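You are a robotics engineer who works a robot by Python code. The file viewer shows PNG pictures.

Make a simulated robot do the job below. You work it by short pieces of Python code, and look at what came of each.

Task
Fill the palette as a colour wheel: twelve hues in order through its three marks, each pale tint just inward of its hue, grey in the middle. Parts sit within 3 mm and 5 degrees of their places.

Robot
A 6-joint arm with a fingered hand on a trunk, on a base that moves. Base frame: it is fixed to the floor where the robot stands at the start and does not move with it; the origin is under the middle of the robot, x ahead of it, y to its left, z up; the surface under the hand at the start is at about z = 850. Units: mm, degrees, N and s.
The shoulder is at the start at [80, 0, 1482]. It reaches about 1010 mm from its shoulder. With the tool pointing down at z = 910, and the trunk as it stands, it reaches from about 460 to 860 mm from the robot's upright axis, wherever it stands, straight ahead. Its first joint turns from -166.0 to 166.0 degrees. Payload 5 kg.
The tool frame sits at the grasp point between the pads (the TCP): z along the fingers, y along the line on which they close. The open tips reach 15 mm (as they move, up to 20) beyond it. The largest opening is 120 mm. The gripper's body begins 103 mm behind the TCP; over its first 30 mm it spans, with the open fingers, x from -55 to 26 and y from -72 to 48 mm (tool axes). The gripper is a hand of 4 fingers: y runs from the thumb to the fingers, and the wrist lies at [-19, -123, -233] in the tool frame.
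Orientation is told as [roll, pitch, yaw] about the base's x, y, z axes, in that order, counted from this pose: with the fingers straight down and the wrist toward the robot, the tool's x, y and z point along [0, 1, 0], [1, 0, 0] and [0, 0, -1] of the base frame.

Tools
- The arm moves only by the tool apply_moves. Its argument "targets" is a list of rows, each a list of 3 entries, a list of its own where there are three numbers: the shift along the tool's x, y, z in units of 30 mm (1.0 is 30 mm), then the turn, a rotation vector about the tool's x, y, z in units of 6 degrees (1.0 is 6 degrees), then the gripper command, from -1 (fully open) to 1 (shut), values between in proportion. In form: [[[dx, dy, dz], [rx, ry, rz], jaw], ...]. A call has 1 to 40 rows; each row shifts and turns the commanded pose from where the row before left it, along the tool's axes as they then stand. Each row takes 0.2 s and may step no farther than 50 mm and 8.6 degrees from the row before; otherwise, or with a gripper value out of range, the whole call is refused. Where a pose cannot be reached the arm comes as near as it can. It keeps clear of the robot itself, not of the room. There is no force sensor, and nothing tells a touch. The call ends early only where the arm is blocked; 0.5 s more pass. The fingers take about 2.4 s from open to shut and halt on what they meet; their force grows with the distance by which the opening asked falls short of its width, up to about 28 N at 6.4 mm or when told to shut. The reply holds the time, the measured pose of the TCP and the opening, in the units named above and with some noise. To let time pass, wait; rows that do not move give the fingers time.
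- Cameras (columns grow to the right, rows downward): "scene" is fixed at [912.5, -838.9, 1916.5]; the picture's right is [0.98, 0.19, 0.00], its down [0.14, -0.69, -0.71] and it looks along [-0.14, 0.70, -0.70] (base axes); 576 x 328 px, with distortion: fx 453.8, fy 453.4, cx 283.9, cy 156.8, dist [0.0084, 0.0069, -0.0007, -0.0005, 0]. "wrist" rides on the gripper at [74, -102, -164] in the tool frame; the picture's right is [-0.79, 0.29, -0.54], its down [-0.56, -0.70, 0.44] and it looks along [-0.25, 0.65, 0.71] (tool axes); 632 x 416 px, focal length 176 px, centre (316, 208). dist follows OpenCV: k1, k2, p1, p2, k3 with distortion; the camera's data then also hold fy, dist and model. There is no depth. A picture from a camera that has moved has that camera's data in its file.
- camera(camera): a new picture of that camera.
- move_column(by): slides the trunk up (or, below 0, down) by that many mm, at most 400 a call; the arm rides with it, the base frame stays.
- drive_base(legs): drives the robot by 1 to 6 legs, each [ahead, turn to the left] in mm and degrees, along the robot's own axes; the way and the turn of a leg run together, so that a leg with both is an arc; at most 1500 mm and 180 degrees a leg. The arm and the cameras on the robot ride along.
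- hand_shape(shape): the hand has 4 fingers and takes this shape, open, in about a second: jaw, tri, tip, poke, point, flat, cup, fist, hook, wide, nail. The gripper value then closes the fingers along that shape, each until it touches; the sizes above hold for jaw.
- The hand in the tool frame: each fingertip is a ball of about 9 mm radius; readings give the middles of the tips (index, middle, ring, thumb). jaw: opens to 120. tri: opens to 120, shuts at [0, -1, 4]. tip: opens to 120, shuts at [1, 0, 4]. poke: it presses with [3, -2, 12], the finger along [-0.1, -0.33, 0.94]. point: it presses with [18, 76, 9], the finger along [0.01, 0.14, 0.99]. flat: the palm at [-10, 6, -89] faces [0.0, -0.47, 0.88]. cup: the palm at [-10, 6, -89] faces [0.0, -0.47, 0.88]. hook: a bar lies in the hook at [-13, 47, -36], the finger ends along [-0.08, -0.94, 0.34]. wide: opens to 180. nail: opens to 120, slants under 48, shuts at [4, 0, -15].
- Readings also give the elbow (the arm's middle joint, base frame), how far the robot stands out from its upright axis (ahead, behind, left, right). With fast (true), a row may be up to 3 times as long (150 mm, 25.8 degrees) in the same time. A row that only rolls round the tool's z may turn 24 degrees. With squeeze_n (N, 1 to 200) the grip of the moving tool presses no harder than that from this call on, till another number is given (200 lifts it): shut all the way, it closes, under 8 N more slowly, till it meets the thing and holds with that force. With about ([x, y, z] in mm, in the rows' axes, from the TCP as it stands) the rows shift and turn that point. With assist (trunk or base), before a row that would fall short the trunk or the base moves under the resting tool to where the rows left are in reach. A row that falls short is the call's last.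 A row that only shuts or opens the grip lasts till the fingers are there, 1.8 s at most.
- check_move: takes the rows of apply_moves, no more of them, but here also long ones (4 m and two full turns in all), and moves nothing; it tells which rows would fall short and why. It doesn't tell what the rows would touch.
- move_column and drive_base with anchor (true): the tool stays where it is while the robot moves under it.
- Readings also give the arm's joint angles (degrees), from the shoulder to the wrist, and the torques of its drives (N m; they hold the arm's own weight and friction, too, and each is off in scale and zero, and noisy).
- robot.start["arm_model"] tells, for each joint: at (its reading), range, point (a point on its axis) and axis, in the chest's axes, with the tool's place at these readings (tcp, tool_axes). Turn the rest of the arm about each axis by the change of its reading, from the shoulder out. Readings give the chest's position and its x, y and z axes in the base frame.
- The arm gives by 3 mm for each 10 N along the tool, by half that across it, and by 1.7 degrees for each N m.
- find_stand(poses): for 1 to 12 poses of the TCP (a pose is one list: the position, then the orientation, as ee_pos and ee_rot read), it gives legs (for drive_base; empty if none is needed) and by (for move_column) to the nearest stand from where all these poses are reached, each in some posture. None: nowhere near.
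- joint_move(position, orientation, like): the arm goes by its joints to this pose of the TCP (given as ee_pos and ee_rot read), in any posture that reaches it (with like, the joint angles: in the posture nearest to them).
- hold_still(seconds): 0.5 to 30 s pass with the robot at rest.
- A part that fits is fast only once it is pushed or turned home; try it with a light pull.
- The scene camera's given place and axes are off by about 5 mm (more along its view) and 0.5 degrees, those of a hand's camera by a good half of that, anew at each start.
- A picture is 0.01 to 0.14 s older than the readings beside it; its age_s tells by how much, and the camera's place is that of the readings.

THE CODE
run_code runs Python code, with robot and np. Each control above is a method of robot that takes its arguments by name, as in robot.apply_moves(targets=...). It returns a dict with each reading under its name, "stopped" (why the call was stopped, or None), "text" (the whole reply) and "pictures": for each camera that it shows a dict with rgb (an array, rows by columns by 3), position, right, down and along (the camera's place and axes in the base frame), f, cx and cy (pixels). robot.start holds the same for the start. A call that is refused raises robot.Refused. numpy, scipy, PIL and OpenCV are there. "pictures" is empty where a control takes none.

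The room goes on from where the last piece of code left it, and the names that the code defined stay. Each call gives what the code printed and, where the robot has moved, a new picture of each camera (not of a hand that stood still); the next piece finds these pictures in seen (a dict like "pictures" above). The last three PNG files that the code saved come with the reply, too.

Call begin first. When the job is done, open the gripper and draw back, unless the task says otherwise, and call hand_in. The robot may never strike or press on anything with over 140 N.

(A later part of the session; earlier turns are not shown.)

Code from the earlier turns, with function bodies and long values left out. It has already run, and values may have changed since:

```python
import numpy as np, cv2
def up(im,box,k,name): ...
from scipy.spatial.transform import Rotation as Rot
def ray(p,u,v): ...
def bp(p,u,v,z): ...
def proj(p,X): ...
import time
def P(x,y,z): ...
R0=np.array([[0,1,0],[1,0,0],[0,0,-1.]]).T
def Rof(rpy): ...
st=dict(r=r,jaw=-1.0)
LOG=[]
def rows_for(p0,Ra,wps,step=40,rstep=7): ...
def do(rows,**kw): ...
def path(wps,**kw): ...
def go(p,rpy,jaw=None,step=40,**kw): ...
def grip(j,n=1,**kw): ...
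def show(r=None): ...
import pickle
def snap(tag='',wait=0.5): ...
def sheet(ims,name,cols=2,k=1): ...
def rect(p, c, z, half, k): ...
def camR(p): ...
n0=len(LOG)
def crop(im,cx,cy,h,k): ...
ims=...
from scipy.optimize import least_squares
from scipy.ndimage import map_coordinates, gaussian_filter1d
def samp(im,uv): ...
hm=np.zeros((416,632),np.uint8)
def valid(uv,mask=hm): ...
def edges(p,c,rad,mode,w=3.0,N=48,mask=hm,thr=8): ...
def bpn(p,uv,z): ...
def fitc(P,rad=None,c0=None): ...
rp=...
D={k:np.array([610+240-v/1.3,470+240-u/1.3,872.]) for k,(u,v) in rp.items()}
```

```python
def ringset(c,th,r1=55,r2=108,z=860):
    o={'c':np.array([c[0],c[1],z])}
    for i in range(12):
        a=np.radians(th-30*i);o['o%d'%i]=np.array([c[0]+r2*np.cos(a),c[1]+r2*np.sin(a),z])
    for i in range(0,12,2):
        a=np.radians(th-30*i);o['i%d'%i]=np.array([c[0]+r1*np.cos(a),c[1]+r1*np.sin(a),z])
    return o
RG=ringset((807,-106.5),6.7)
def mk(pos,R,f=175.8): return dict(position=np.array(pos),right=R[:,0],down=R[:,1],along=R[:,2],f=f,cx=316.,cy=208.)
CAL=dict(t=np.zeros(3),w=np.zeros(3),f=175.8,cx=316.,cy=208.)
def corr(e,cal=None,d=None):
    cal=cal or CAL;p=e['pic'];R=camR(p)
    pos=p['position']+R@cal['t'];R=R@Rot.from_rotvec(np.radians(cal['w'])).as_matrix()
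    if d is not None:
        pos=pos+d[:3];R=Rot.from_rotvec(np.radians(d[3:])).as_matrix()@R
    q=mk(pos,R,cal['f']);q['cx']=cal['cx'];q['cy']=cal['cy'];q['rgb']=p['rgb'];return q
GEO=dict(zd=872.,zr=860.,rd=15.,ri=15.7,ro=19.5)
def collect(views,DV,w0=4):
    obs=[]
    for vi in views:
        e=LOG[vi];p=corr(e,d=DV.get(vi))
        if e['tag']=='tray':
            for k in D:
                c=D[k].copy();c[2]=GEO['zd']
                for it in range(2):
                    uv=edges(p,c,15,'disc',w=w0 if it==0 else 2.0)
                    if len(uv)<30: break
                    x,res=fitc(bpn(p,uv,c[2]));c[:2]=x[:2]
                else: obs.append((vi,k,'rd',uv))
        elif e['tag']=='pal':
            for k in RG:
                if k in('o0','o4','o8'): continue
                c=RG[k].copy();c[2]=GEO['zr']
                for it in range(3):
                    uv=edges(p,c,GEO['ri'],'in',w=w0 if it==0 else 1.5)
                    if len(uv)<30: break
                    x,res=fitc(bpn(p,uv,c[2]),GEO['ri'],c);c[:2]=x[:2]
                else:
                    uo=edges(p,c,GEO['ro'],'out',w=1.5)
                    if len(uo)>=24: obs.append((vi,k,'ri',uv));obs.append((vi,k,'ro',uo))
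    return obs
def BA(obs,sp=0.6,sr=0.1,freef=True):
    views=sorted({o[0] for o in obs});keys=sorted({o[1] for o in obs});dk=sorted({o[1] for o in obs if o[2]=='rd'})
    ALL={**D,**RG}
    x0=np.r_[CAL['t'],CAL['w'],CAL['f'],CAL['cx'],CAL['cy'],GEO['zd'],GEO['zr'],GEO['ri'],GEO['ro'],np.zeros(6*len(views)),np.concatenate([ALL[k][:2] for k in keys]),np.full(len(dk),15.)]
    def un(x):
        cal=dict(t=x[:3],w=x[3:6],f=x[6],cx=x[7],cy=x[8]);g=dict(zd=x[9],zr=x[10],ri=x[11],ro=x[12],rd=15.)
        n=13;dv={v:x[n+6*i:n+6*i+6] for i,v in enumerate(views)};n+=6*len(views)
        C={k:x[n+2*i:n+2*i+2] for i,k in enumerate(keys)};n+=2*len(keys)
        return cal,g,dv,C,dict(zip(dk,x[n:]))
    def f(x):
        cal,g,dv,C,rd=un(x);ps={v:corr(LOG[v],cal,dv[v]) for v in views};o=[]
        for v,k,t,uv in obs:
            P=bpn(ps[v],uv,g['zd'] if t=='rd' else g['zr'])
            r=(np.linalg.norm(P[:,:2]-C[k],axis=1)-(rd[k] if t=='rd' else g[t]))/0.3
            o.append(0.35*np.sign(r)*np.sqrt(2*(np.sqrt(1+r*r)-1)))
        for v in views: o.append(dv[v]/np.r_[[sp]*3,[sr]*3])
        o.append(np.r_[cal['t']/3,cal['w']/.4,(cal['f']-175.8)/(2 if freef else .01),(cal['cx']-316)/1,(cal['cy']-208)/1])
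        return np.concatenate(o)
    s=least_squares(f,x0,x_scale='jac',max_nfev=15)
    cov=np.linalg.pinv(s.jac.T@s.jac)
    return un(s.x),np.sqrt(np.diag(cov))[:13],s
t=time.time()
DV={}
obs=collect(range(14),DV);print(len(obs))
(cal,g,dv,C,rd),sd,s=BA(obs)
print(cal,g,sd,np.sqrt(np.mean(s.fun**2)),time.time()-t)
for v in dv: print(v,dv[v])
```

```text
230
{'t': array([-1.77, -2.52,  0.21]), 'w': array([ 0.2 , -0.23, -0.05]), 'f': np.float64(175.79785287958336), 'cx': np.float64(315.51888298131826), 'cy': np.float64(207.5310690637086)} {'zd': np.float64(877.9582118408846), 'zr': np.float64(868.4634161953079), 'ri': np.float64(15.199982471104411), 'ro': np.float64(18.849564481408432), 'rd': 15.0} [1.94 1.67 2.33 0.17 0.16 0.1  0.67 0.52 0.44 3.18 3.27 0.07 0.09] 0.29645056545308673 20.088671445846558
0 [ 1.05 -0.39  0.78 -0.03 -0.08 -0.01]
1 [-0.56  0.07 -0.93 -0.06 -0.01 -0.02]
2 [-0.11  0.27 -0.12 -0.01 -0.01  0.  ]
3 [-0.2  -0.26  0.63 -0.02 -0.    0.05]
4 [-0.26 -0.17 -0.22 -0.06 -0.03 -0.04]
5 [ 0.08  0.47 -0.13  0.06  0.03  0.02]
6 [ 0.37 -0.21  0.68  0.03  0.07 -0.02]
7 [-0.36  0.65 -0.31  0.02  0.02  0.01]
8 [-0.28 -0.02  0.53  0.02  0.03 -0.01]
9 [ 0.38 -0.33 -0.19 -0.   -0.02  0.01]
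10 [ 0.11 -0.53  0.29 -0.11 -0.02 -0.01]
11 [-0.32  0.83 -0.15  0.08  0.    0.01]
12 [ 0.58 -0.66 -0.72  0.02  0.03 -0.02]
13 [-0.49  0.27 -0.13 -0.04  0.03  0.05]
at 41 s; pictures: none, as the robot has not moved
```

```python
print(rd)
def adopt(cal,g,dv,C):
    CAL.update(cal);GEO.update(g);DV.update(dv)
    for k in C:
        if k in D: D[k]=np.r_[C[k],g['zd']]
        else: RG[k]=np.r_[C[k],g['zr']]
adopt(cal,g,dv,C)
def rpy_of(yaw,pitch=0,roll=0): return [roll,pitch,yaw]
n0=len(LOG)
for p,rpy in [([690,420,960],[0,-22,38]),([640,400,960],[22,0,38]),([680,380,960],[-22,0,38]),([660,400,950],[0,15,38]),([640,470,950],[0,0,75]),([600,470,960],[-15,-15,80]),([650,370,950],[0,0,-5]),([680,370,960],[18,-15,0]),([660,400,960],[0,0,35])]:
    rows=rows_for(st['r']['ee_pos'],Rof(st['r']['ee_rot']),[(p,rpy,0.2)])
    c=robot.check_move(targets=rows);print(c['text'][:200])
    if 'short' in c['text'] and 'no row' not in c['text'].lower(): continue
    do(rows);e=snap('tray');show();print('   elbow',st['r']['elbow'])
if len(LOG)>n0: sheet([e['pic']['rgb'] for e in LOG[n0:]],'a.png',3)
```

```text
{'amber': np.float64(14.739683534829323), 'blue': np.float64(14.003563287466834), 'cream': np.float64(14.804279150734462), 'green': np.float64(14.270127523383564), 'grey': np.float64(14.231383579811421), 'indigo': np.float64(13.946311772431846), 'lilac': np.float64(14.714043818997085), 'magenta': np.float64(13.89536826228979), 'mint': np.float64(14.722196951445055), 'orange': np.float64(14.780238660480014), 'peach': np.float64(14.750681218368033), 'pink': np.float64(14.731505432608996), 'red': np.float64(14.387648016802295), 'redor': np.float64(14.498074488933263), 'sky': np.float64(14.685054841651086), 'teal': np.float64(14.161237388315227), 'violet': np.float64(13.615448764082897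), 'yellow': np.float64(14.863348948792728), 'ygreen': np.float64(14.696090555049224)}
every row is in reach
fingertips at the last pose, as now bent (base frame): [[714.0, 439.0, 967.0], [676.0, 395.0, 1010.0], [683.0, 373.0, 1018.0], [665.0, 400.0, 944.0]]
43.1 [688.8, 418.7, 959.2] [0.1, -22.0, 37.8] open 47.4 tips [0.1, 32.2, 5.2] [0.1, -34.4, 2.3] J [-37.0, 16.9, 0.0, 104.6, 1.0, -62.5, -0.8]
   elbow [294.3, 96.9, 987.7]
every row is in reach
fingertips at the last pose, as now bent (base frame): [[665.0, 422.0, 956.0], [656.0, 373.0, 1008.0], [667.0, 352.0, 1009.0], [612.0, 380.0, 957.0]]
45.0 [638.7, 399.8, 959.4] [21.6, -0.3, 38.4] open 47.4 tips [0.1, 32.2, 5.2] [0.1, -34.4, 2.3] J [-29.0, 23.5, 0.0, 101.6, 22.8, -88.6, 5.1]
   elbow [345.8, 97.9, 1006.4]
every row is in reach
fingertips at the last pose, as now bent (base frame): [[708.0, 399.0, 956.0], [671.0, 386.0, 1017.0], [679.0, 370.0, 1034.0], [655.0, 358.0, 958.0]]
47.4 [681.2, 379.6, 960.1] [-21.7, -0.1, 37.7] open 47.4 tips [0.1, 32.2, 5.2] [0.1, -34.4, 2.3] J [-44.0, 26.7, 0.0, 99.1, -21.1, -88.6, -7.7]
   elbow [326.5, 149.9, 1017.3]
every row is in reach
fingertips at the last pose, as now bent (base frame): [[684.0, 419.0, 937.0], [675.0, 398.0, 1006.0], [688.0, 380.0, 1016.0], [633.0, 380.0, 956.0]]
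49.2 [659.8, 399.9, 950.9] [-0.2, 15.1, 38.1] open 47.4 tips [0.1, 32.2, 5.2] [0.1, -34.4, 2.3] J [-37.6, 35.5, 0.0, 87.6, 0.1, -101.2, -0.6]
   elbow [384.4, 162.9, 1054.5]
every row is in reach
fingertips at the last pose, as now bent (base frame): [[649.0, 502.0, 945.0], [650.0, 464.0, 1006.0], [670.0, 454.0, 1016.0], [631.0, 438.0, 947.0]]
51.2 [641.1, 470.5, 950.0] [0.0, -0.2, 74.9] open 47.4 tips [0.1, 32.2, 5.2] [0.1, -34.4, 2.3] J [-37.2, 33.8, 0.0, 86.2, 21.8, -89.1, -32.0]
   elbow [377.2, 157.3, 1044.8]
every row is in reach
fingertips at the last pose, as now bent (base frame): [[606.0, 502.0, 964.0], [592.0, 453.0, 1014.0], [609.0, 442.0, 1028.0], [594.0, 438.0, 948.0]]
53.0 [599.4, 470.8, 960.9] [-14.7, -14.9, 79.8] open 47.4 tips [0.1, 32.2, 5.2] [0.1, -34.4, 2.3] J [-40.2, 18.5, 0.0, 106.2, 20.7, -74.8, -38.9]
   elbow [298.3, 107.4, 991.3]
every row is in reach
fingertips at the last pose, as now bent (base frame): [[683.0, 367.0, 944.0], [645.0, 359.0, 1005.0], [639.0, 337.0, 1015.0], [616.0, 372.0, 946.0]]
56.5 [649.7, 369.3, 949.6] [0.0, 0.0, -4.8] open 47.4 tips [0.1, 32.2, 5.2] [0.1, -34.4, 2.3] J [-45.4, 25.3, 0.0, 101.1, -28.1, -99.4, 38.8]
   elbow [318.3, 149.5, 1012.9]
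every row is in reach
fingertips at the last pose, as now bent (base frame): [[713.0, 372.0, 964.0], [663.0, 342.0, 1007.0], [659.0, 318.0, 1008.0], [648.0, 371.0, 948.0]]
58.3 [680.0, 370.5, 958.9] [17.9, -15.1, -0.4] open 47.4 tips [0.1, 32.2, 5.2] [0.1, -34.4, 2.3] J [-40.0, 13.7, 0.0, 110.4, -19.4, -72.6, 41.0]
   elbow [273.2, 84.3, 975.3]
every row is in reach
fingertips at the last pose, as now bent (base frame): [[687.0, 418.0, 956.0], [663.0, 388.0, 1017.0], [672.0, 368.0, 1027.0], [632.0, 380.0, 958.0]]
60.4 [658.9, 399.7, 959.8] [0.2, -0.1, 35.2] open 47.4 tips [0.1, 32.2, 5.2] [0.1, -34.4, 2.3] J [-38.1, 26.2, 0.0, 101.7, -1.6, -90.8, 2.3]
   elbow [340.2, 132.5, 1015.2]
at 60 s; pictures: scene, wrist, a.png
```

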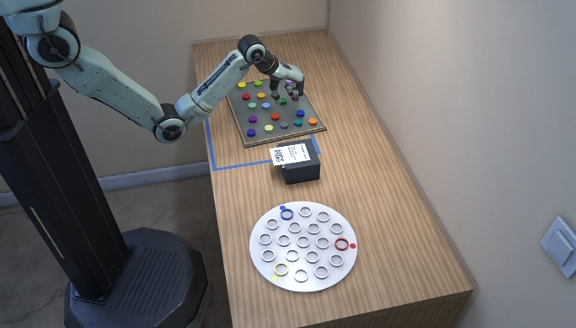

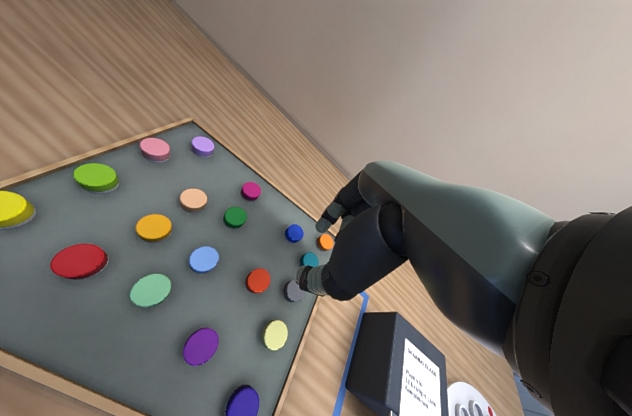

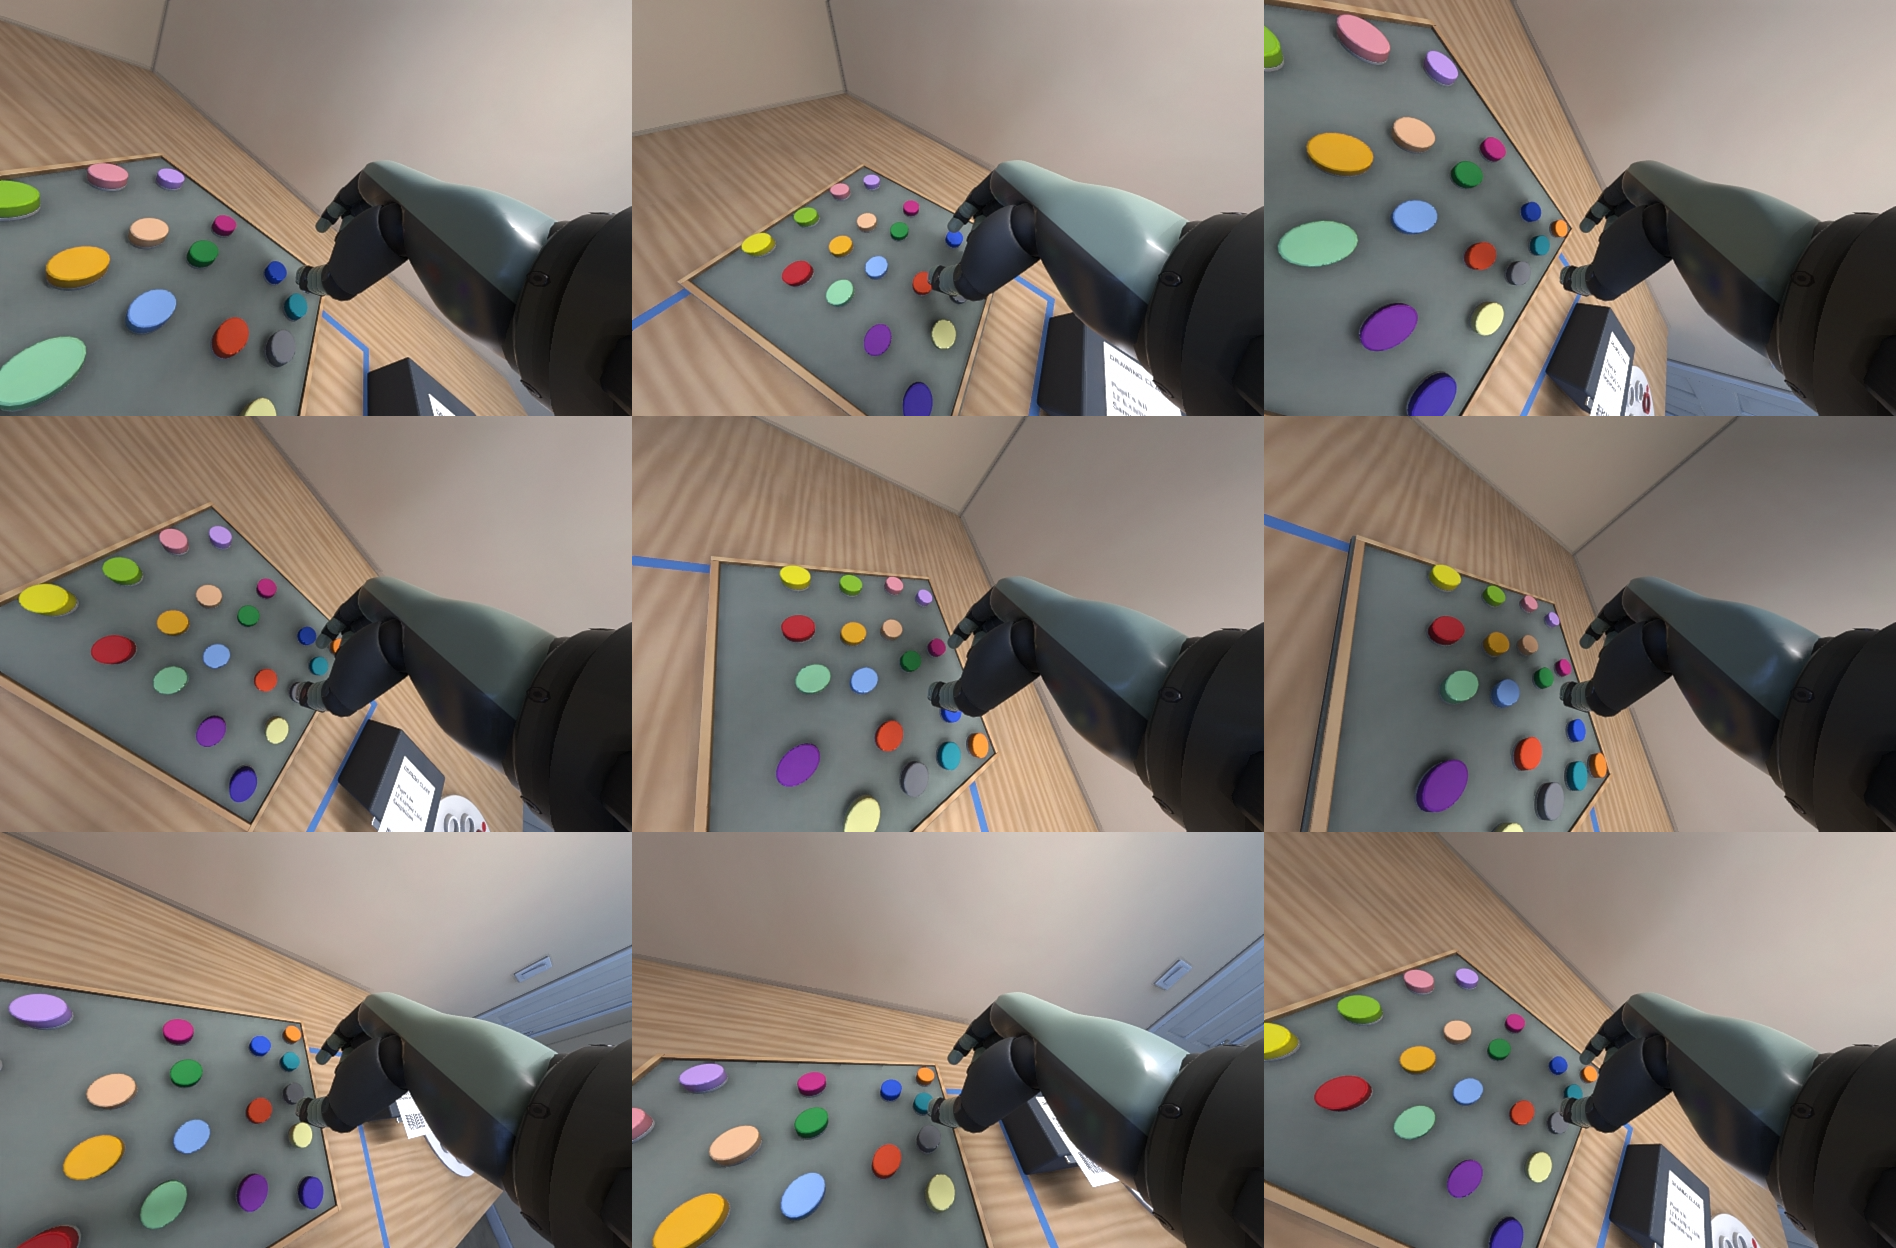

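```python
t=time.time()
GEO['rd']=14.7
obs=collect(range(len(LOG)),DV,w0=3.5);print(len(obs))
bright='amber cream lilac mint orange peach pink sky yellow ygreen redor'.split()
ob2=[o for o in obs if o[2]!='rd' or o[1] in bright]
(cal,g,dv,C,rd),sd,s=BA(ob2)
print(cal,g,sd,np.sqrt(np.mean(s.fun**2)),time.time()-t,rd)
adopt(cal,g,dv,C)
for v in dv:
    e=LOG[v];q=corr(e,d=dv[v]);print(v,dv[v],Rof(e['rot']).T@(q['position']-e['pos']),Rot.from_matrix(Rof(e['rot']).T@camR(q)).as_euler('xyz',degrees=True))
```

```text
383
{'t': array([-1.07, -1.84,  1.72]), 'w': array([ 0.05, -0.32, -0.03]), 'f': np.float64(175.44377407122116), 'cx': np.float64(315.3759215486015), 'cy': np.float64(207.646816681777)} {'zd': np.float64(876.7737131758272), 'zr': np.float64(867.8798301914924), 'ri': np.float64(15.183487439327227), 'ro': np.float64(18.82637870579906), 'rd': 15.0} [0.58 0.54 0.85 0.08 0.09 0.07 0.32 0.25 0.21 0.82 1.32 0.07 0.08] 0.26636751718033963 24.180989742279053 {'amber': np.float64(14.773508413634671), 'cream': np.float64(14.821290169795228), 'lilac': np.float64(14.75230872006287), 'mint': np.float64(14.735203305570312), 'orange': np.float64(14.92097382053738), 'peach': np.float64(14.758980989733603), 'pink': np.float64(14.73626553004839), 'redor': np.float64(14.512069660706468), 'sky': np.float64(14.700482868379012), 'yellow': np.float64(14.862316227873393), 'ygreen': np.float64(14.764633537783133)}
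0 [ 0.94 -0.45  0.85 -0.03 -0.12  0.01] [  74.48  -98.57 -164.63] [ 31.82  32.5  159.77]
1 [-0.58 -0.02 -0.9  -0.06 -0.03 -0.  ] [  74.77  -99.5  -164.86] [ 31.64  32.47 159.53]
2 [-0.19  0.22 -0.14 -0.02 -0.01  0.02] [  74.63  -99.99 -163.44] [ 31.75  32.56 159.87]
3 [-0.47 -0.29  0.71 -0.02  0.01  0.06] [  74.59 -100.89 -163.94] [ 31.75  32.56 159.6 ]
4 [-0.15 -0.25 -0.15 -0.09 -0.06 -0.02] [  74.92 -100.98 -163.93] [ 31.86  32.57 159.83]
5 [ 0.46  0.79 -0.37  0.05  0.03 -0.04] [  74.1   -99.03 -163.34] [ 31.71  32.54 159.7 ]
6 [ 0.25 -0.24  0.52  0.04  0.05 -0.02] [  75.02 -101.23 -163.53] [ 31.71  32.59 159.74]
7 [-0.17  0.34 -0.16  0.04  0.02 -0.02] [  75.57 -100.13 -163.62] [ 31.73  32.65 159.71]
8 [-0.29  0.03  0.18  0.01  0.03  0.01] [  74.41 -100.78 -164.21] [ 31.52  32.49 159.61]
9 [ 0.29 -0.23 -0.4  -0.02 -0.01  0.03] [  73.26 -100.47 -164.23] [ 31.83  32.53 159.73]
10 [-0.13 -0.56  0.2  -0.08  0.01 -0.03] [  74.21 -100.41 -162.47] [ 31.88  32.65 159.92]
11 [-0.3   0.92 -0.15  0.09  0.06  0.03] [  73.85  -99.72 -162.99] [ 31.85  32.59 159.79]
12 [ 0.48 -0.4  -0.93 -0.01 -0.04 -0.01] [  74.32  -99.65 -162.73] [ 31.69  32.52 159.67]
13 [-0.58  0.01 -0.5  -0.01  0.06  0.04] [  75.6  -101.22 -162.7 ] [ 31.81  32.78 159.84]
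14 [ 0.18  0.46 -0.71 -0.03  0.06  0.01] [  74.52  -98.44 -164.92] [ 31.66  32.53 159.65]
15 [ 0.63  0.8  -0.21 -0.01 -0.06 -0.02] [  75.58  -99.45 -164.24] [ 31.7   32.62 159.87]
16 [ 0.84 -0.04  0.42 -0.07 -0.07 -0.02] [  73.97 -100.14 -164.77] [ 31.62  32.5  159.61]
17 [ 0.45  0.88  0.31  0.1  -0.02  0.04] [  74.83 -100.02 -163.54] [ 31.72  32.54 159.73]
18 [-0.44  0.08  0.01 -0.04  0.06 -0.04] [  75.29 -100.34 -164.38] [ 31.73  32.49 159.68]
19 [ 0.37 -0.65 -0.19 -0.02 -0.05 -0.01] [  74.59 -100.8  -164.2 ] [ 31.76  32.6  159.61]
20 [-0.03 -0.91 -0.04 -0.02  0.03  0.01] [  74.79  -99.42 -163.37] [ 31.73  32.72 159.74]
21 [-0.83  0.08  0.87  0.    0.06 -0.03] [  74.28  -98.45 -163.41] [ 31.55  32.6  159.58]
22 [-0.72 -0.58  0.78  0.02  0.05 -0.  ] [  74.93  -99.55 -164.4 ] [ 31.6   32.71 159.59]
at 60 s; pictures: none, as the robot has not moved
```

```python
TC=np.mean([Rof(LOG[v]['rot']).T@(corr(LOG[v],d=DV[v])['position']-LOG[v]['pos']) for v in DV],0)
RC=Rot.from_matrix([Rof(LOG[v]['rot']).T@camR(corr(LOG[v],d=DV[v])) for v in DV]).mean().as_matrix()
print(TC)
def unwrap(p,c,rad,z0,z1,inner=False,k=20):
    # side wall of a cylinder, unrolled: columns = angle, rows = z (top first)
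    d=p['position'][:2]-c[:2];a0=np.arctan2(d[1],d[0])+(np.pi if inner else 0)
    a=a0+np.radians(np.linspace(-70,70,400));z=np.arange(z1,z0,-1/k)
    P=np.stack([c[0]+rad*np.cos(a)[None]+0*z[:,None],c[1]+rad*np.sin(a)[None]+0*z[:,None],z[:,None]+0*a[None]],-1)
    uv=proj(p,P.reshape(-1,3)).reshape(len(z),len(a),2)
    im=np.clip(samp(p['rgb'],uv),0,255).astype(np.uint8)
    for zz in range(int(np.ceil(z0)),int(z1)+1):
        y=int((z1-zz)*k);cv2.line(im,(0,y),(25 if zz%5==0 else 10,y),(255,255,255),1)
        if zz%5==0: cv2.putText(im,str(zz),(28,y+4),0,.5,(255,255,255),1)
    return im
ims=[]
for v,k in [(6,'ygreen'),(6,'pink'),(12,'pink'),(16,'pink'),(20,'lilac')]:
    ims.append(unwrap(corr(LOG[v],d=DV[v]),D[k],14.75,852,880))
for v,k,i in [(1,'o10',1),(1,'o11',1),(0,'o11',1),(1,'o10',0),(0,'o11',0)]:
    ims.append(unwrap(corr(LOG[v],d=DV[v]),RG[k],15.2 if i else 18.8,852,880,inner=i))
sheet(ims,'a.png',5)
for k in RG: print(k,RG[k],np.linalg.norm(RG[k]-RG['c']),np.degrees(np.arctan2(*(RG[k]-RG['c'])[1::-1])))
```

```text
[  74.63  -99.96 -163.82]
c [ 806.37 -106.11  867.88] 0.0 0.0
o0 [914.26 -93.9  860.  ] 108.87035497057894 6.455270224272457
o1 [ 903.22 -147.44  867.88] 105.30730493709348 -23.11065755502802
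o2 [ 869.54 -190.36  867.88] 105.30451046669671 -53.138569339295486
o3 [ 818.93 -210.68  867.88] 105.32126054070321 -83.15057753062345
o4 [ 764.28 -205.69  860.  ] 108.39904888237633 -112.90914250839235
o5 [ 722.02 -169.4   867.88] 105.4527615870287 -143.11302181234777
o6 [ 701.74 -118.81  867.88] 105.39891620995803 -173.07885226984027
o7 [709.46 -64.79 867.88] 105.34492749343131 156.90845742373835
o8 [742.46 -19.91 860.  ] 107.59570194137758 126.55385525084974
o9 [793.79  -1.48 867.88] 105.37852121705319 96.85489843339259
o10 [847.77  -9.16 867.88] 105.41737937800089 66.87161368057606
o11 [890.63 -42.84 867.88] 105.37364986668824 36.898719964390516
i0 [859.67 -99.65 867.88] 53.690954227596535 6.912745670089952
i2 [ 838.55 -149.06  867.88] 53.6760184764687 -53.15339020877033
i4 [ 785.27 -155.5   867.88] 53.712831560368876 -113.12749726541213
i6 [ 753.05 -112.57  867.88] 53.70491447822993 -173.08903658433363
i8 [774.17 -63.18 867.88] 53.657433160179124 126.86847158448509
i10 [827.47 -56.69 867.88] 53.737100798323596 66.87479286363028
at 60 s; pictures: a.png
```

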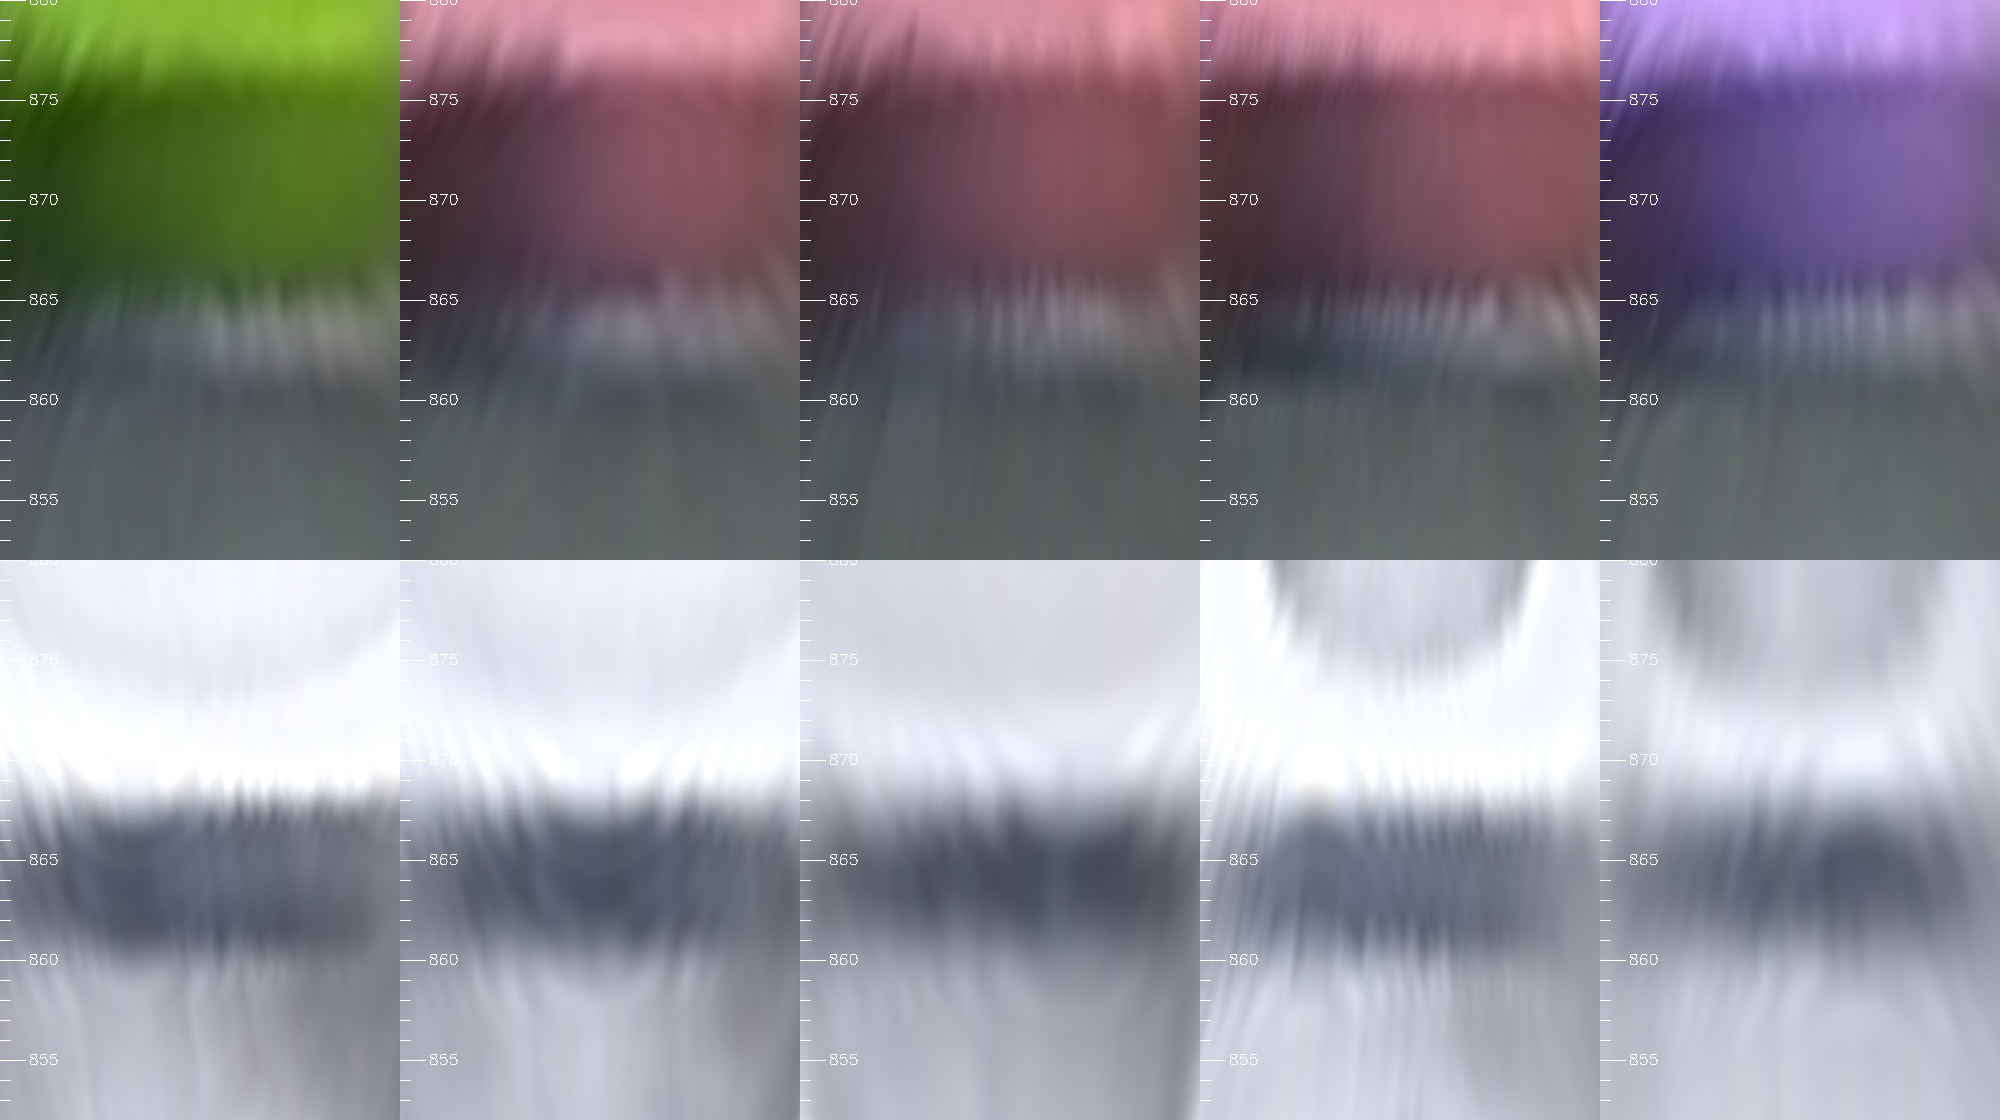

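```python
RG=ringset((806.37,-106.11),6.87,53.7,105.36,GEO['zr'])
for k in D:
    if k in bright: continue
    cs=[]
    for v,kk,t,uv in obs:
        if kk==k and len(uv)>=36:
            x,res=fitc(bpn(corr(LOG[v],d=DV[v]),uv,GEO['zd']));cs.append(x)
    cs=np.array(cs);D[k]=np.r_[np.median(cs[:,:2],0),GEO['zd']];print(k,D[k],cs.std(0),len(cs))
ims=[]
for z in (861,866):
  for v in (15,18,11):
    ims.append(rect(corr(LOG[v],d=DV[v]),(610,470),z,240,1.3))
sheet(ims,'a.png',3)
ims=[]
for v in (6,12,16,10,8,20):
    ims.append(rect(corr(LOG[v],d=DV[v]),(610,650),866,40,7))
sheet(ims,'b.png',3)
for v in (6,12,16,10,8,20): print(LOG[v]['pic']['position'])
```

```text
blue [700.11 435.15 876.77] [0.44 0.29 0.3 ] 14
teal [700.5  381.98 876.77] [0.17 0.2  0.14] 10
grey [655.49 359.07 876.77] [0.24 0.2  0.11] 6
magenta [662.79 528.18 876.77] [0.33 0.32 0.14] 15
green [622.63 491.96 876.77] [0.36 0.28 0.19] 16
indigo [552.98 297.2  876.77] [0.42 0.43 0.23] 4
violet [539.48 369.33 876.77] [0.28 0.26 0.29] 9
red [481.83 491.97 876.77] [0.17 0.18 0.14] 9
[ 524.   355.1 1124.1]
[ 559.4  461.9 1096.7]
[ 520.6  418.8 1086.7]
[ 459.3  529.4 1104. ]
[ 634.6  453.1 1104.6]
[ 554.7  451.8 1114. ]
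at 60 s; pictures: a.png, b.png
```

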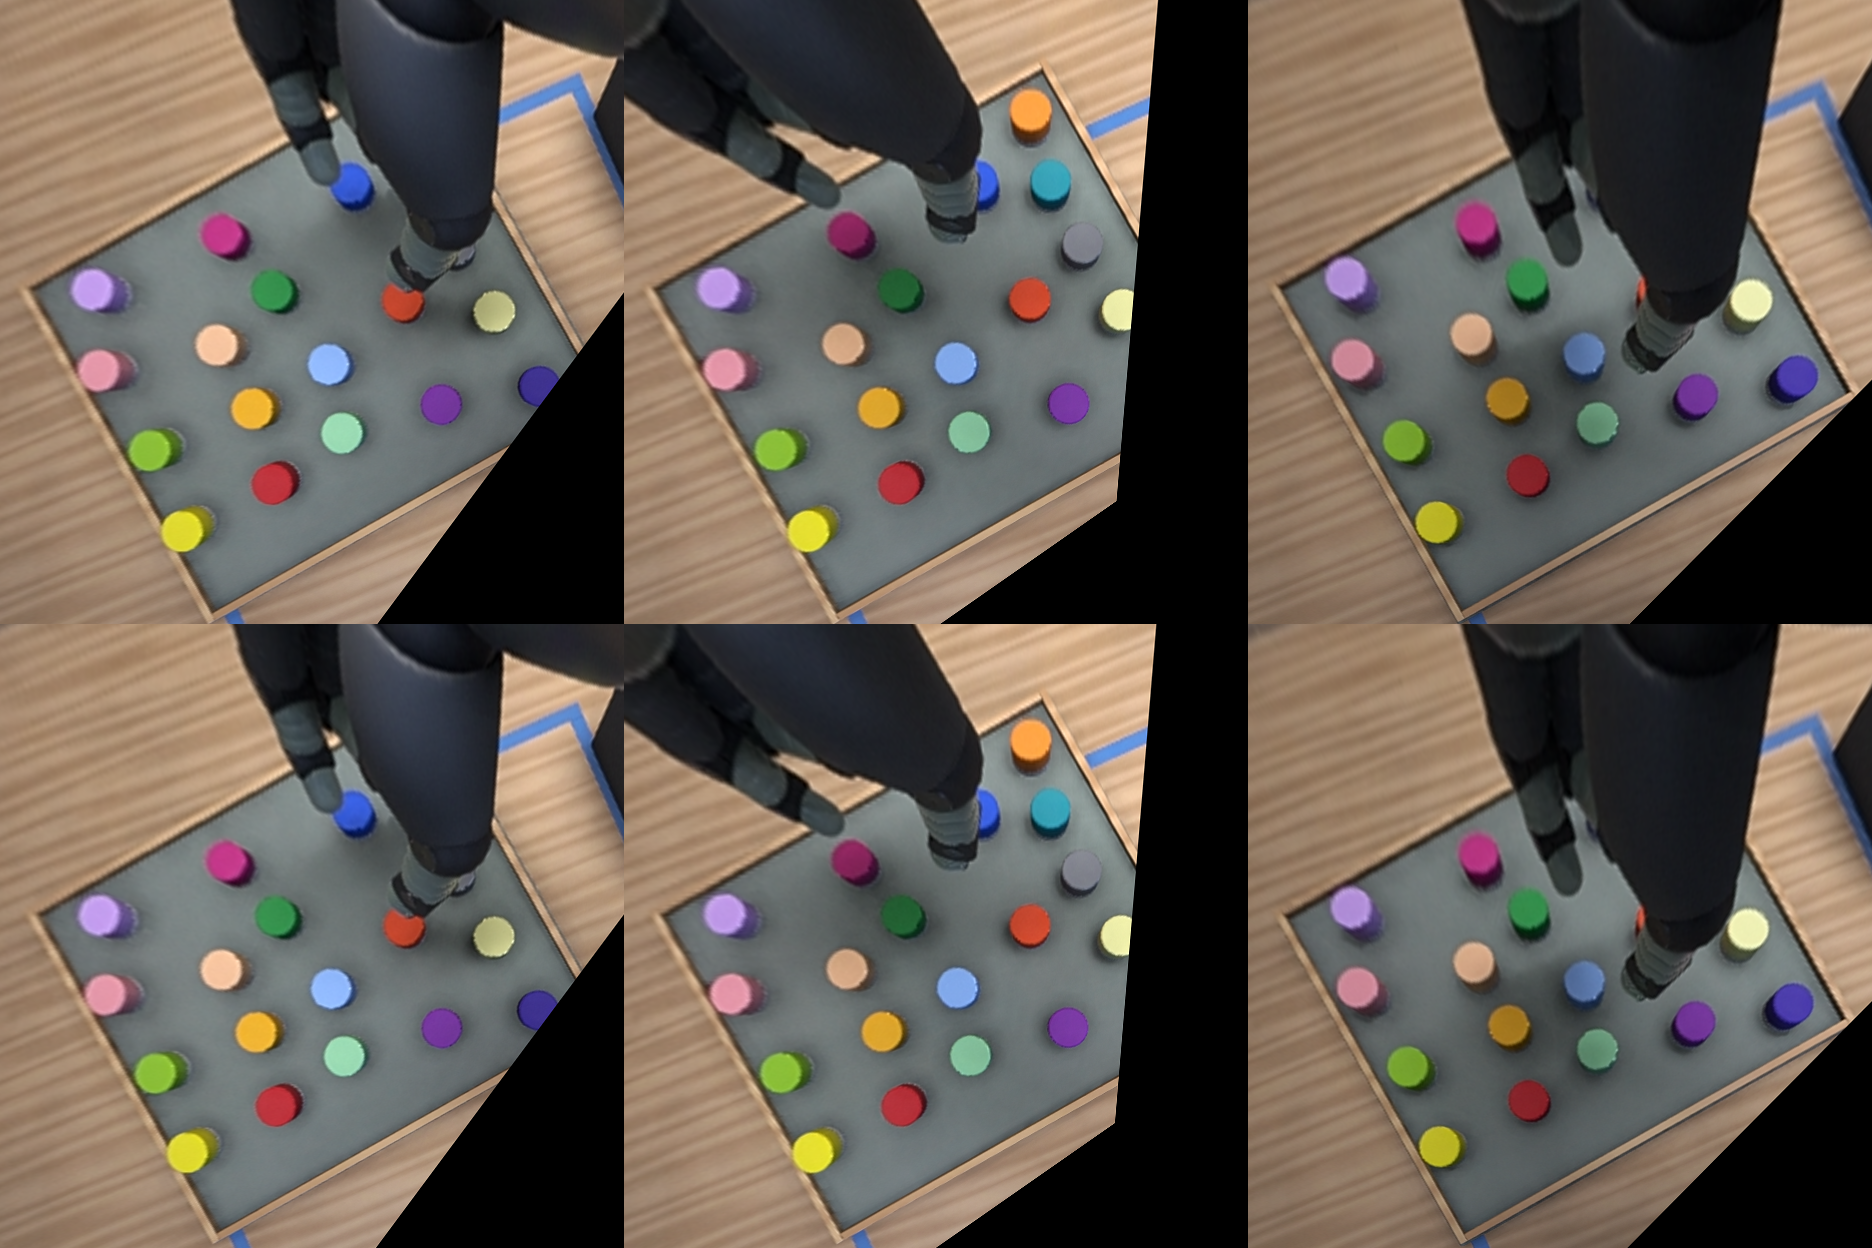

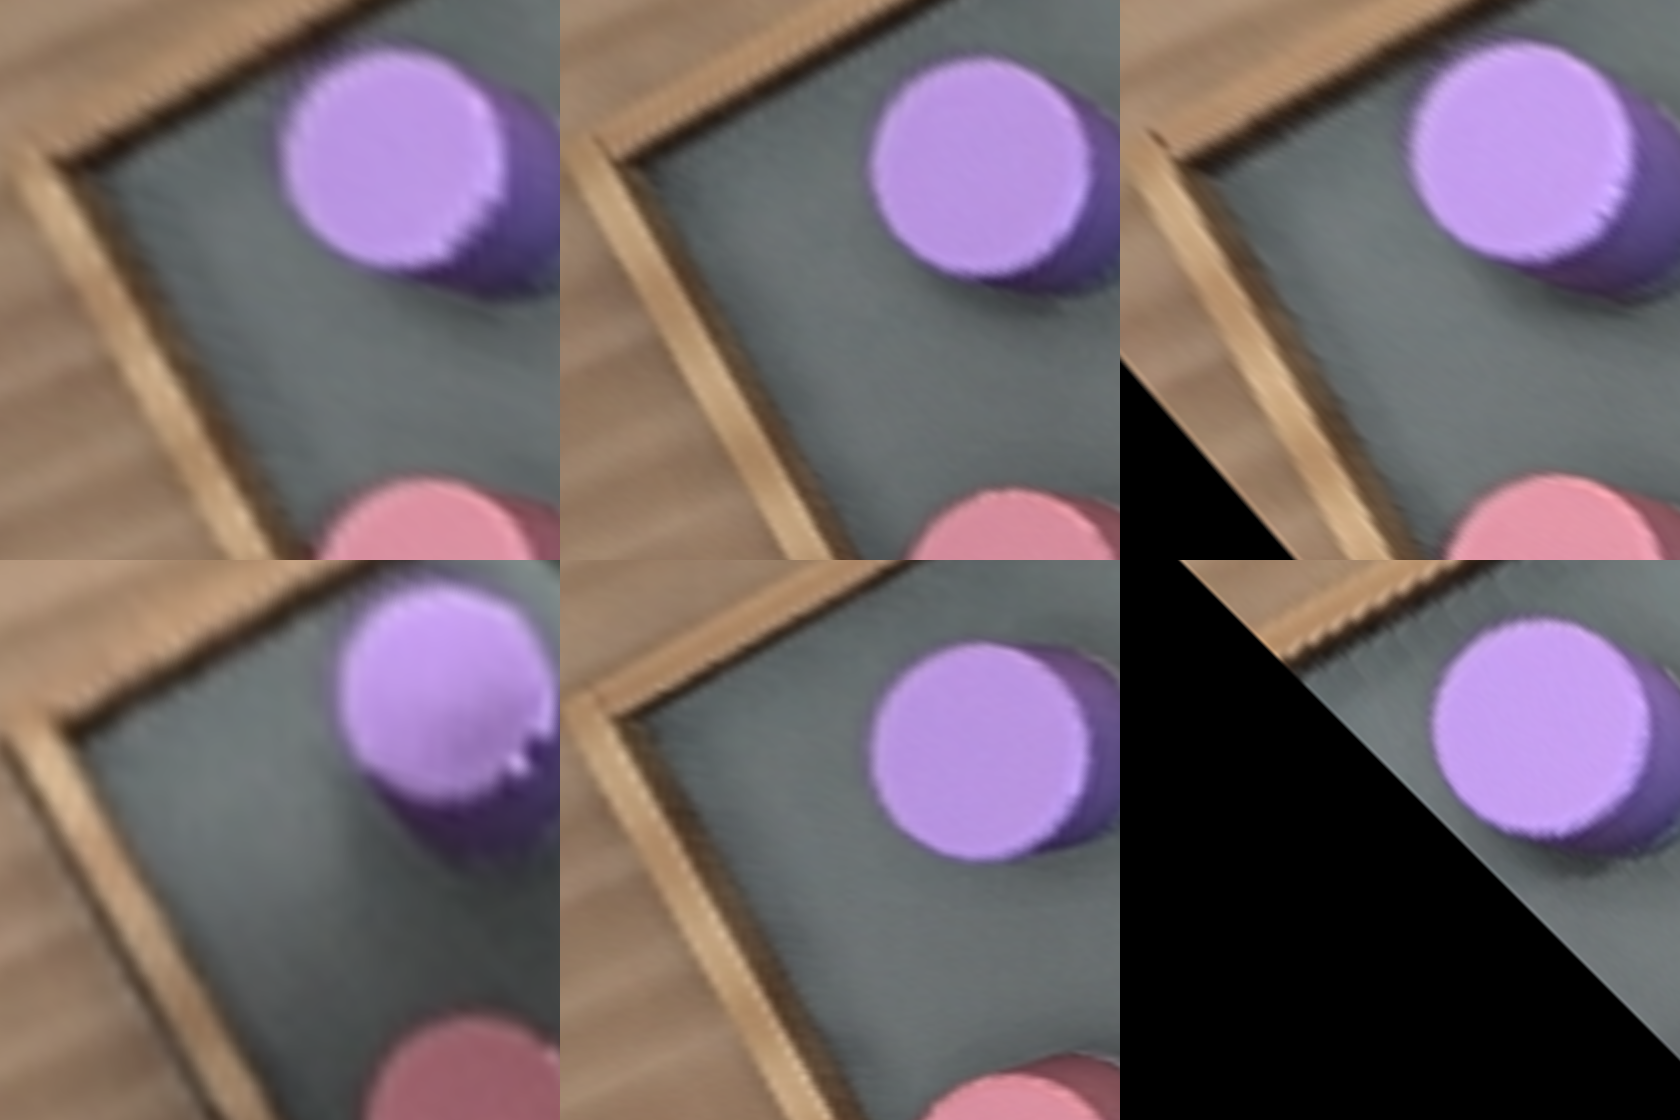

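```python
pickle.dump(dict(CAL=CAL,GEO=GEO,D=D,RG=RG,TC=TC,RC=RC),open('cal.pkl','wb'))
RD={k:14.75 for k in D};RD.update(blue=14.0,green=14.3,grey=14.25,indigo=14.0,magenta=13.9,red=14.4,redor=14.5,teal=14.2,violet=13.7)
ONTRAY=set(D);FILLED={}
STAND=np.array([91.,0])
def cam_from(pos,R,rgb):
    q=mk(pos+R@TC,R@RC,CAL['f']);q['cx']=CAL['cx'];q['cy']=CAL['cy'];q['rgb']=rgb;return q
def prior_pose(e):
    q=corr(e);Ra=camR(q)@RC.T;pa=q['position']-Ra@TC
    Rb=Rof(e['rot']);R=Rot.from_matrix([Ra,Rb]).mean().as_matrix()
    return (pa+e['pos'])/2,R
hm2=hm.copy();cv2.circle(hm2,(314,249),22,1,-1);hm2=cv2.dilate(hm2,np.ones((5,5),np.uint8))
def rob(r): return np.sign(r)*np.sqrt(2*(np.sqrt(1+r*r)-1))
def locate(e,where,skip=(),verbose=False):
    p0,Rr=prior_pose(e);x=np.zeros(6);rgb=e['pic']['rgb']
    cam=lambda x:cam_from(p0+x[:3],Rot.from_rotvec(np.radians(x[3:])).as_matrix()@Rr,rgb)
    for w in (2.5,1.5):
        q=cam(x);ob=[]
        if where=='tray':
            for k in ONTRAY:
                if k in skip: continue
                uv=edges(q,D[k],RD[k],'disc',w=w,mask=hm2)
                if len(uv)>=30: ob.append((D[k],RD[k],uv,1. if k in bright else .4,k))
        else:
            for k in RG:
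                if k in skip: continue
                if k in FILLED:
                    if FILLED[k].get('c') is not None:
                        uv=edges(q,FILLED[k]['c'],FILLED[k]['r'],'disc',w=w,mask=hm2)
                        if len(uv)>=30: ob.append((FILLED[k]['c'],FILLED[k]['r'],uv,.4,k))
                    continue
                if k in('o0','o4','o8'): continue
                uv=edges(q,RG[k],GEO['ri'],'in',w=w,mask=hm2);uo=edges(q,RG[k],GEO['ro'],'out',w=min(w,2),mask=hm2)
                if len(uv)>=20: ob.append((RG[k],GEO['ri'],uv,1.,k))
                if len(uo)>=20: ob.append((RG[k],GEO['ro'],uo,1.,k))
            if 'PAL' in globals():
                uv=edges(q,PAL['c'],PAL['r'],'out',w=w,N=240,mask=hm2,thr=15)
                if len(uv)>=20: ob.append((PAL['c'],PAL['r'],uv,PAL['w'],'pal'))
        def f(x):
            q=cam(x);o=[x/np.r_[[.4]*3,[.08]*3]]
            for c,r,uv,wt,k in ob:
                o.append(.35*wt*rob((np.linalg.norm(bpn(q,uv,c[2])[:,:2]-c[:2],axis=1)-r)/.3))
            return np.concatenate(o)
        s=least_squares(f,x);x=s.x
    e['P']=p0+x[:3];e['R']=Rot.from_rotvec(np.radians(x[3:])).as_matrix()@Rr;e['cam']=cam(x)
    e['sd']=np.sqrt(np.diag(np.linalg.inv(s.jac.T@s.jac)));e['n']=len(ob);e['dx']=x
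    if verbose: print('loc',e['P'],rpyof(e['R']),'n',len(ob),'dx',x,'sd',e['sd'][:3])
    return e
def rpyof(R): return Rot.from_matrix(R@R0.T).as_euler('xyz',degrees=True)
def az(p): return np.degrees(np.arctan2(p[1]-STAND[1],p[0]-STAND[0]))
def pick_yaw(k):
    c=D[k];best=None
    for y in np.arange(az(c)-25,az(c)+40,1.):
        u=np.array([np.cos(np.radians(y)),np.sin(np.radians(y))]);cl=12
        for sg in (1,-1):
            t=c[:2]+sg*29*u
            for j in ONTRAY:
                if j!=k: cl=min(cl,np.linalg.norm(t-D[j][:2])-14.7-10)
            n1=.874*t[0]+.486*t[1];n2=.486*t[0]-.874*t[1]
            cl=min(cl,879.5-n1-2,42.1-n2-2,n2+291.3-2,n1-618-2)
        sc=cl-0.06*abs(y-az(c)-5)
        if best is None or sc>best[0]: best=(sc,y,cl)
    return best[1],best[2]
for k in D: print(k,D[k],'az %.0f yaw %.0f clear %.1f'%(az(D[k]),*pick_yaw(k)))
def move_rel(dp,dR=None,jaw=None,step=40,R=None,**kw):
    R=Rof(st['r']['ee_rot']) if R is None else R
    rpy=rpyof(R if dR is None else dR@R)
    return do(rows_for(np.zeros(3),R,[(dp,rpy,st['jaw'] if jaw is None else jaw,step)]),**kw)
def move_from(e,p,rpy,jaw=None,step=40,**kw):
    return do(rows_for(e['P'],e['R'],[(p,rpy,st['jaw'] if jaw is None else jaw,step)]),**kw)
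TIPC=np.array([0.5,-0.7,0])
k='sky';yaw,_=pick_yaw(k);tp=D[k]-Rof([0,0,yaw])@TIPC
go([tp[0],tp[1],905],[0,0,yaw],0.33);e=locate(snap('hover'),'tray',verbose=True);show();print(tp,yaw)
sheet([crop(e['pic']['rgb'],310,255,60,8)],'a.png',1)
```

```text
orange [751.49 396.74 876.77] az 31 yaw 65 clear 4.4
blue [700.11 435.15 876.77] az 36 yaw 41 clear 12.0
teal [700.5  381.98 876.77] az 32 yaw 61 clear 6.4
grey [655.49 359.07 876.77] az 32 yaw 71 clear 11.4
magenta [662.79 528.18 876.77] az 43 yaw 82 clear 12.0
lilac [623.09 622.08 876.77] az 49 yaw 79 clear 12.0
green [622.63 491.96 876.77] az 43 yaw 82 clear 12.0
redor [615.27 397.17 876.77] az 37 yaw 42 clear 12.0
cream [607.2  330.39 876.77] az 33 yaw 67 clear 12.0
peach [582.72 532.03 876.77] az 47 yaw 71 clear 12.0
sky [568.83 450.86 876.77] az 43 yaw 56 clear 12.0
pink [564.33 617.65 876.77] az 53 yaw 53 clear 12.0
indigo [552.98 297.2  876.77] az 33 yaw 72 clear -13.6
violet [539.48 369.33 876.77] az 39 yaw 78 clear 12.0
amber [536.62 506.45 876.77] az 49 yaw 72 clear 12.0
mint [518.93 441.34 876.77] az 46 yaw 57 clear 12.0
ygreen [506.27 580.87 876.77] az 54 yaw 59 clear 12.0
red [481.83 491.97 876.77] az 52 yaw 57 clear 12.0
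yellow [447.57 557.29 876.77] az 57 yaw 44 clear 12.0
loc [571.38 450.65 904.86] [-0.02 -0.06 56.41] n 12 dx [-0.22 -0.53 -0.73 -0.02  0.02 -0.02] sd [0.1  0.11 0.13]
62.3 [571.3, 451.9, 906.5] [0.0, -0.1, 56.4] open 39.2 tips [1.7, 28.7, 5.1] [0.1, -30.0, 4.3] J [-44.1, 19.8, 0.0, 101.5, 7.4, -85.0, -10.6]
[569.63 451.17 876.77] 56.3368290852181
at 62 s; pictures: scene, wrist, a.png
```

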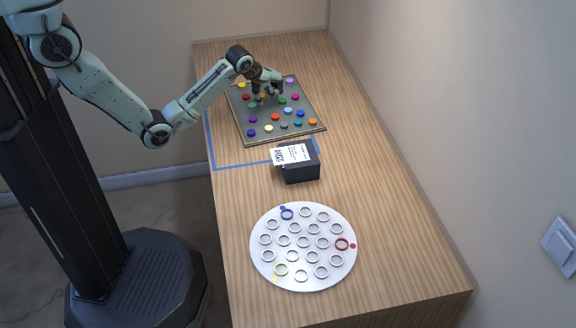

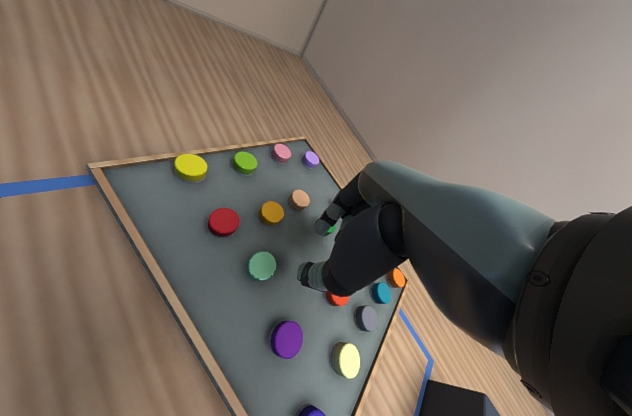

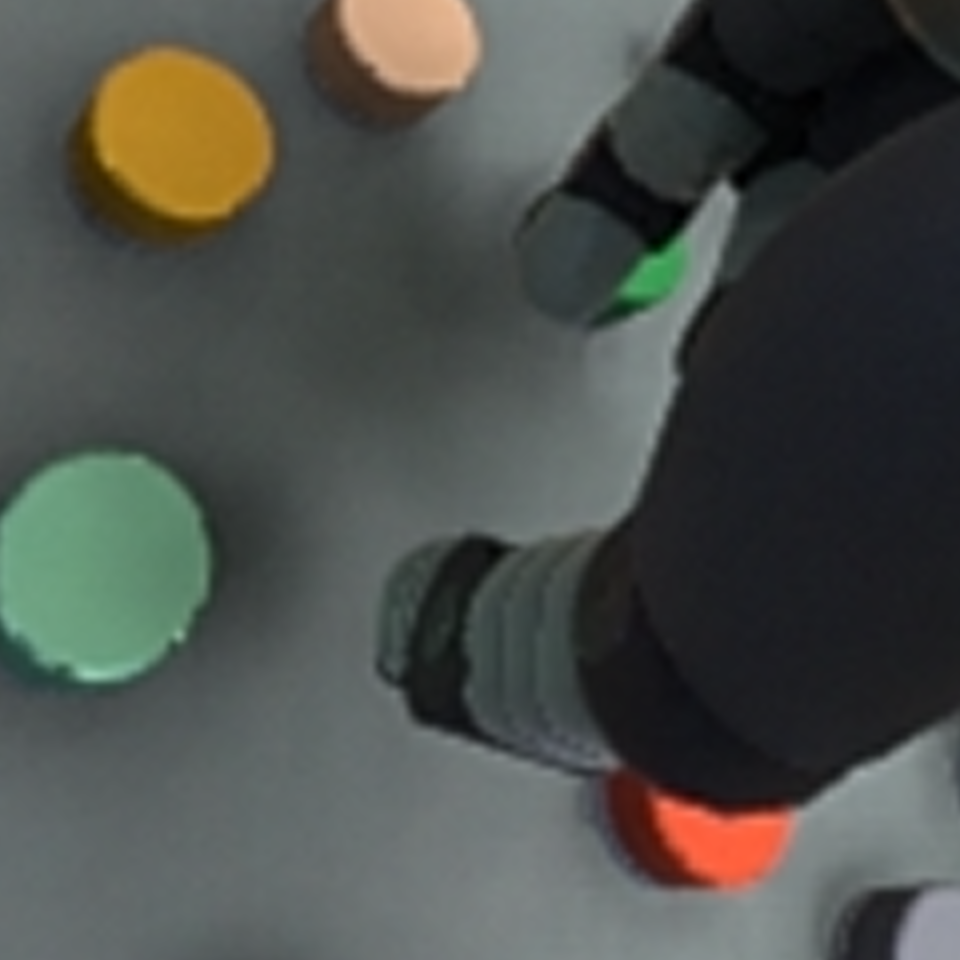

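```python
def look(where,skip=(),v=True,wait=0.5): return locate(snap(where+'_w',wait),where,skip,v)
move_from(e,[tp[0],tp[1],888],[0,0,yaw],step=10);e=look('tray',('sky',));e1=e
move_from(e,[tp[0],tp[1],877.5],[0,0,yaw],step=6);e=look('tray',('sky',));show()
def over(e,circles,cx=314,cy=250,h=40,k=10,gam=0.75):
    im=crop(e['pic']['rgb'],cx,cy,h,k);im=(255*(im/255.)**gam).astype(np.uint8)
    a=np.linspace(0,2*np.pi,48,endpoint=False)
    for c,r,col in circles:
        uv=proj(e['cam'],np.c_[c[0]+r*np.cos(a),c[1]+r*np.sin(a),c[2]+0*a])
        for u,v in uv: cv2.circle(im,(int(round((u-cx+h)*k+(k-1)/2)),int(round((v-cy+h)*k+(k-1)/2))),1,col,-1)
    return im
sheet([over(x,[(D['sky'],14.7,(255,0,0))]) for x in (e1,e)],'a.png',2)
```

```text
loc [568.93 451.46 888.28] [-0.02 -0.09 56.42] n 12 dx [ 0.58 -0.16  0.53 -0.02 -0.02 -0.01] sd [0.1  0.11 0.12]
loc [570.58 451.37 878.1 ] [-0.05 -0.1  56.43] n 12 dx [ 0.46 -0.74 -0.23 -0.02  0.03 -0.02] sd [0.1  0.1  0.11]
64.9 [569.7, 452.0, 878.6] [0.0, -0.1, 56.4] open 39.2 tips [1.7, 28.7, 5.1] [0.1, -30.0, 4.3] J [-44.2, 18.4, 0.0, 98.9, 7.4, -80.9, -11.0]
at 65 s; pictures: scene, wrist, a.png
```

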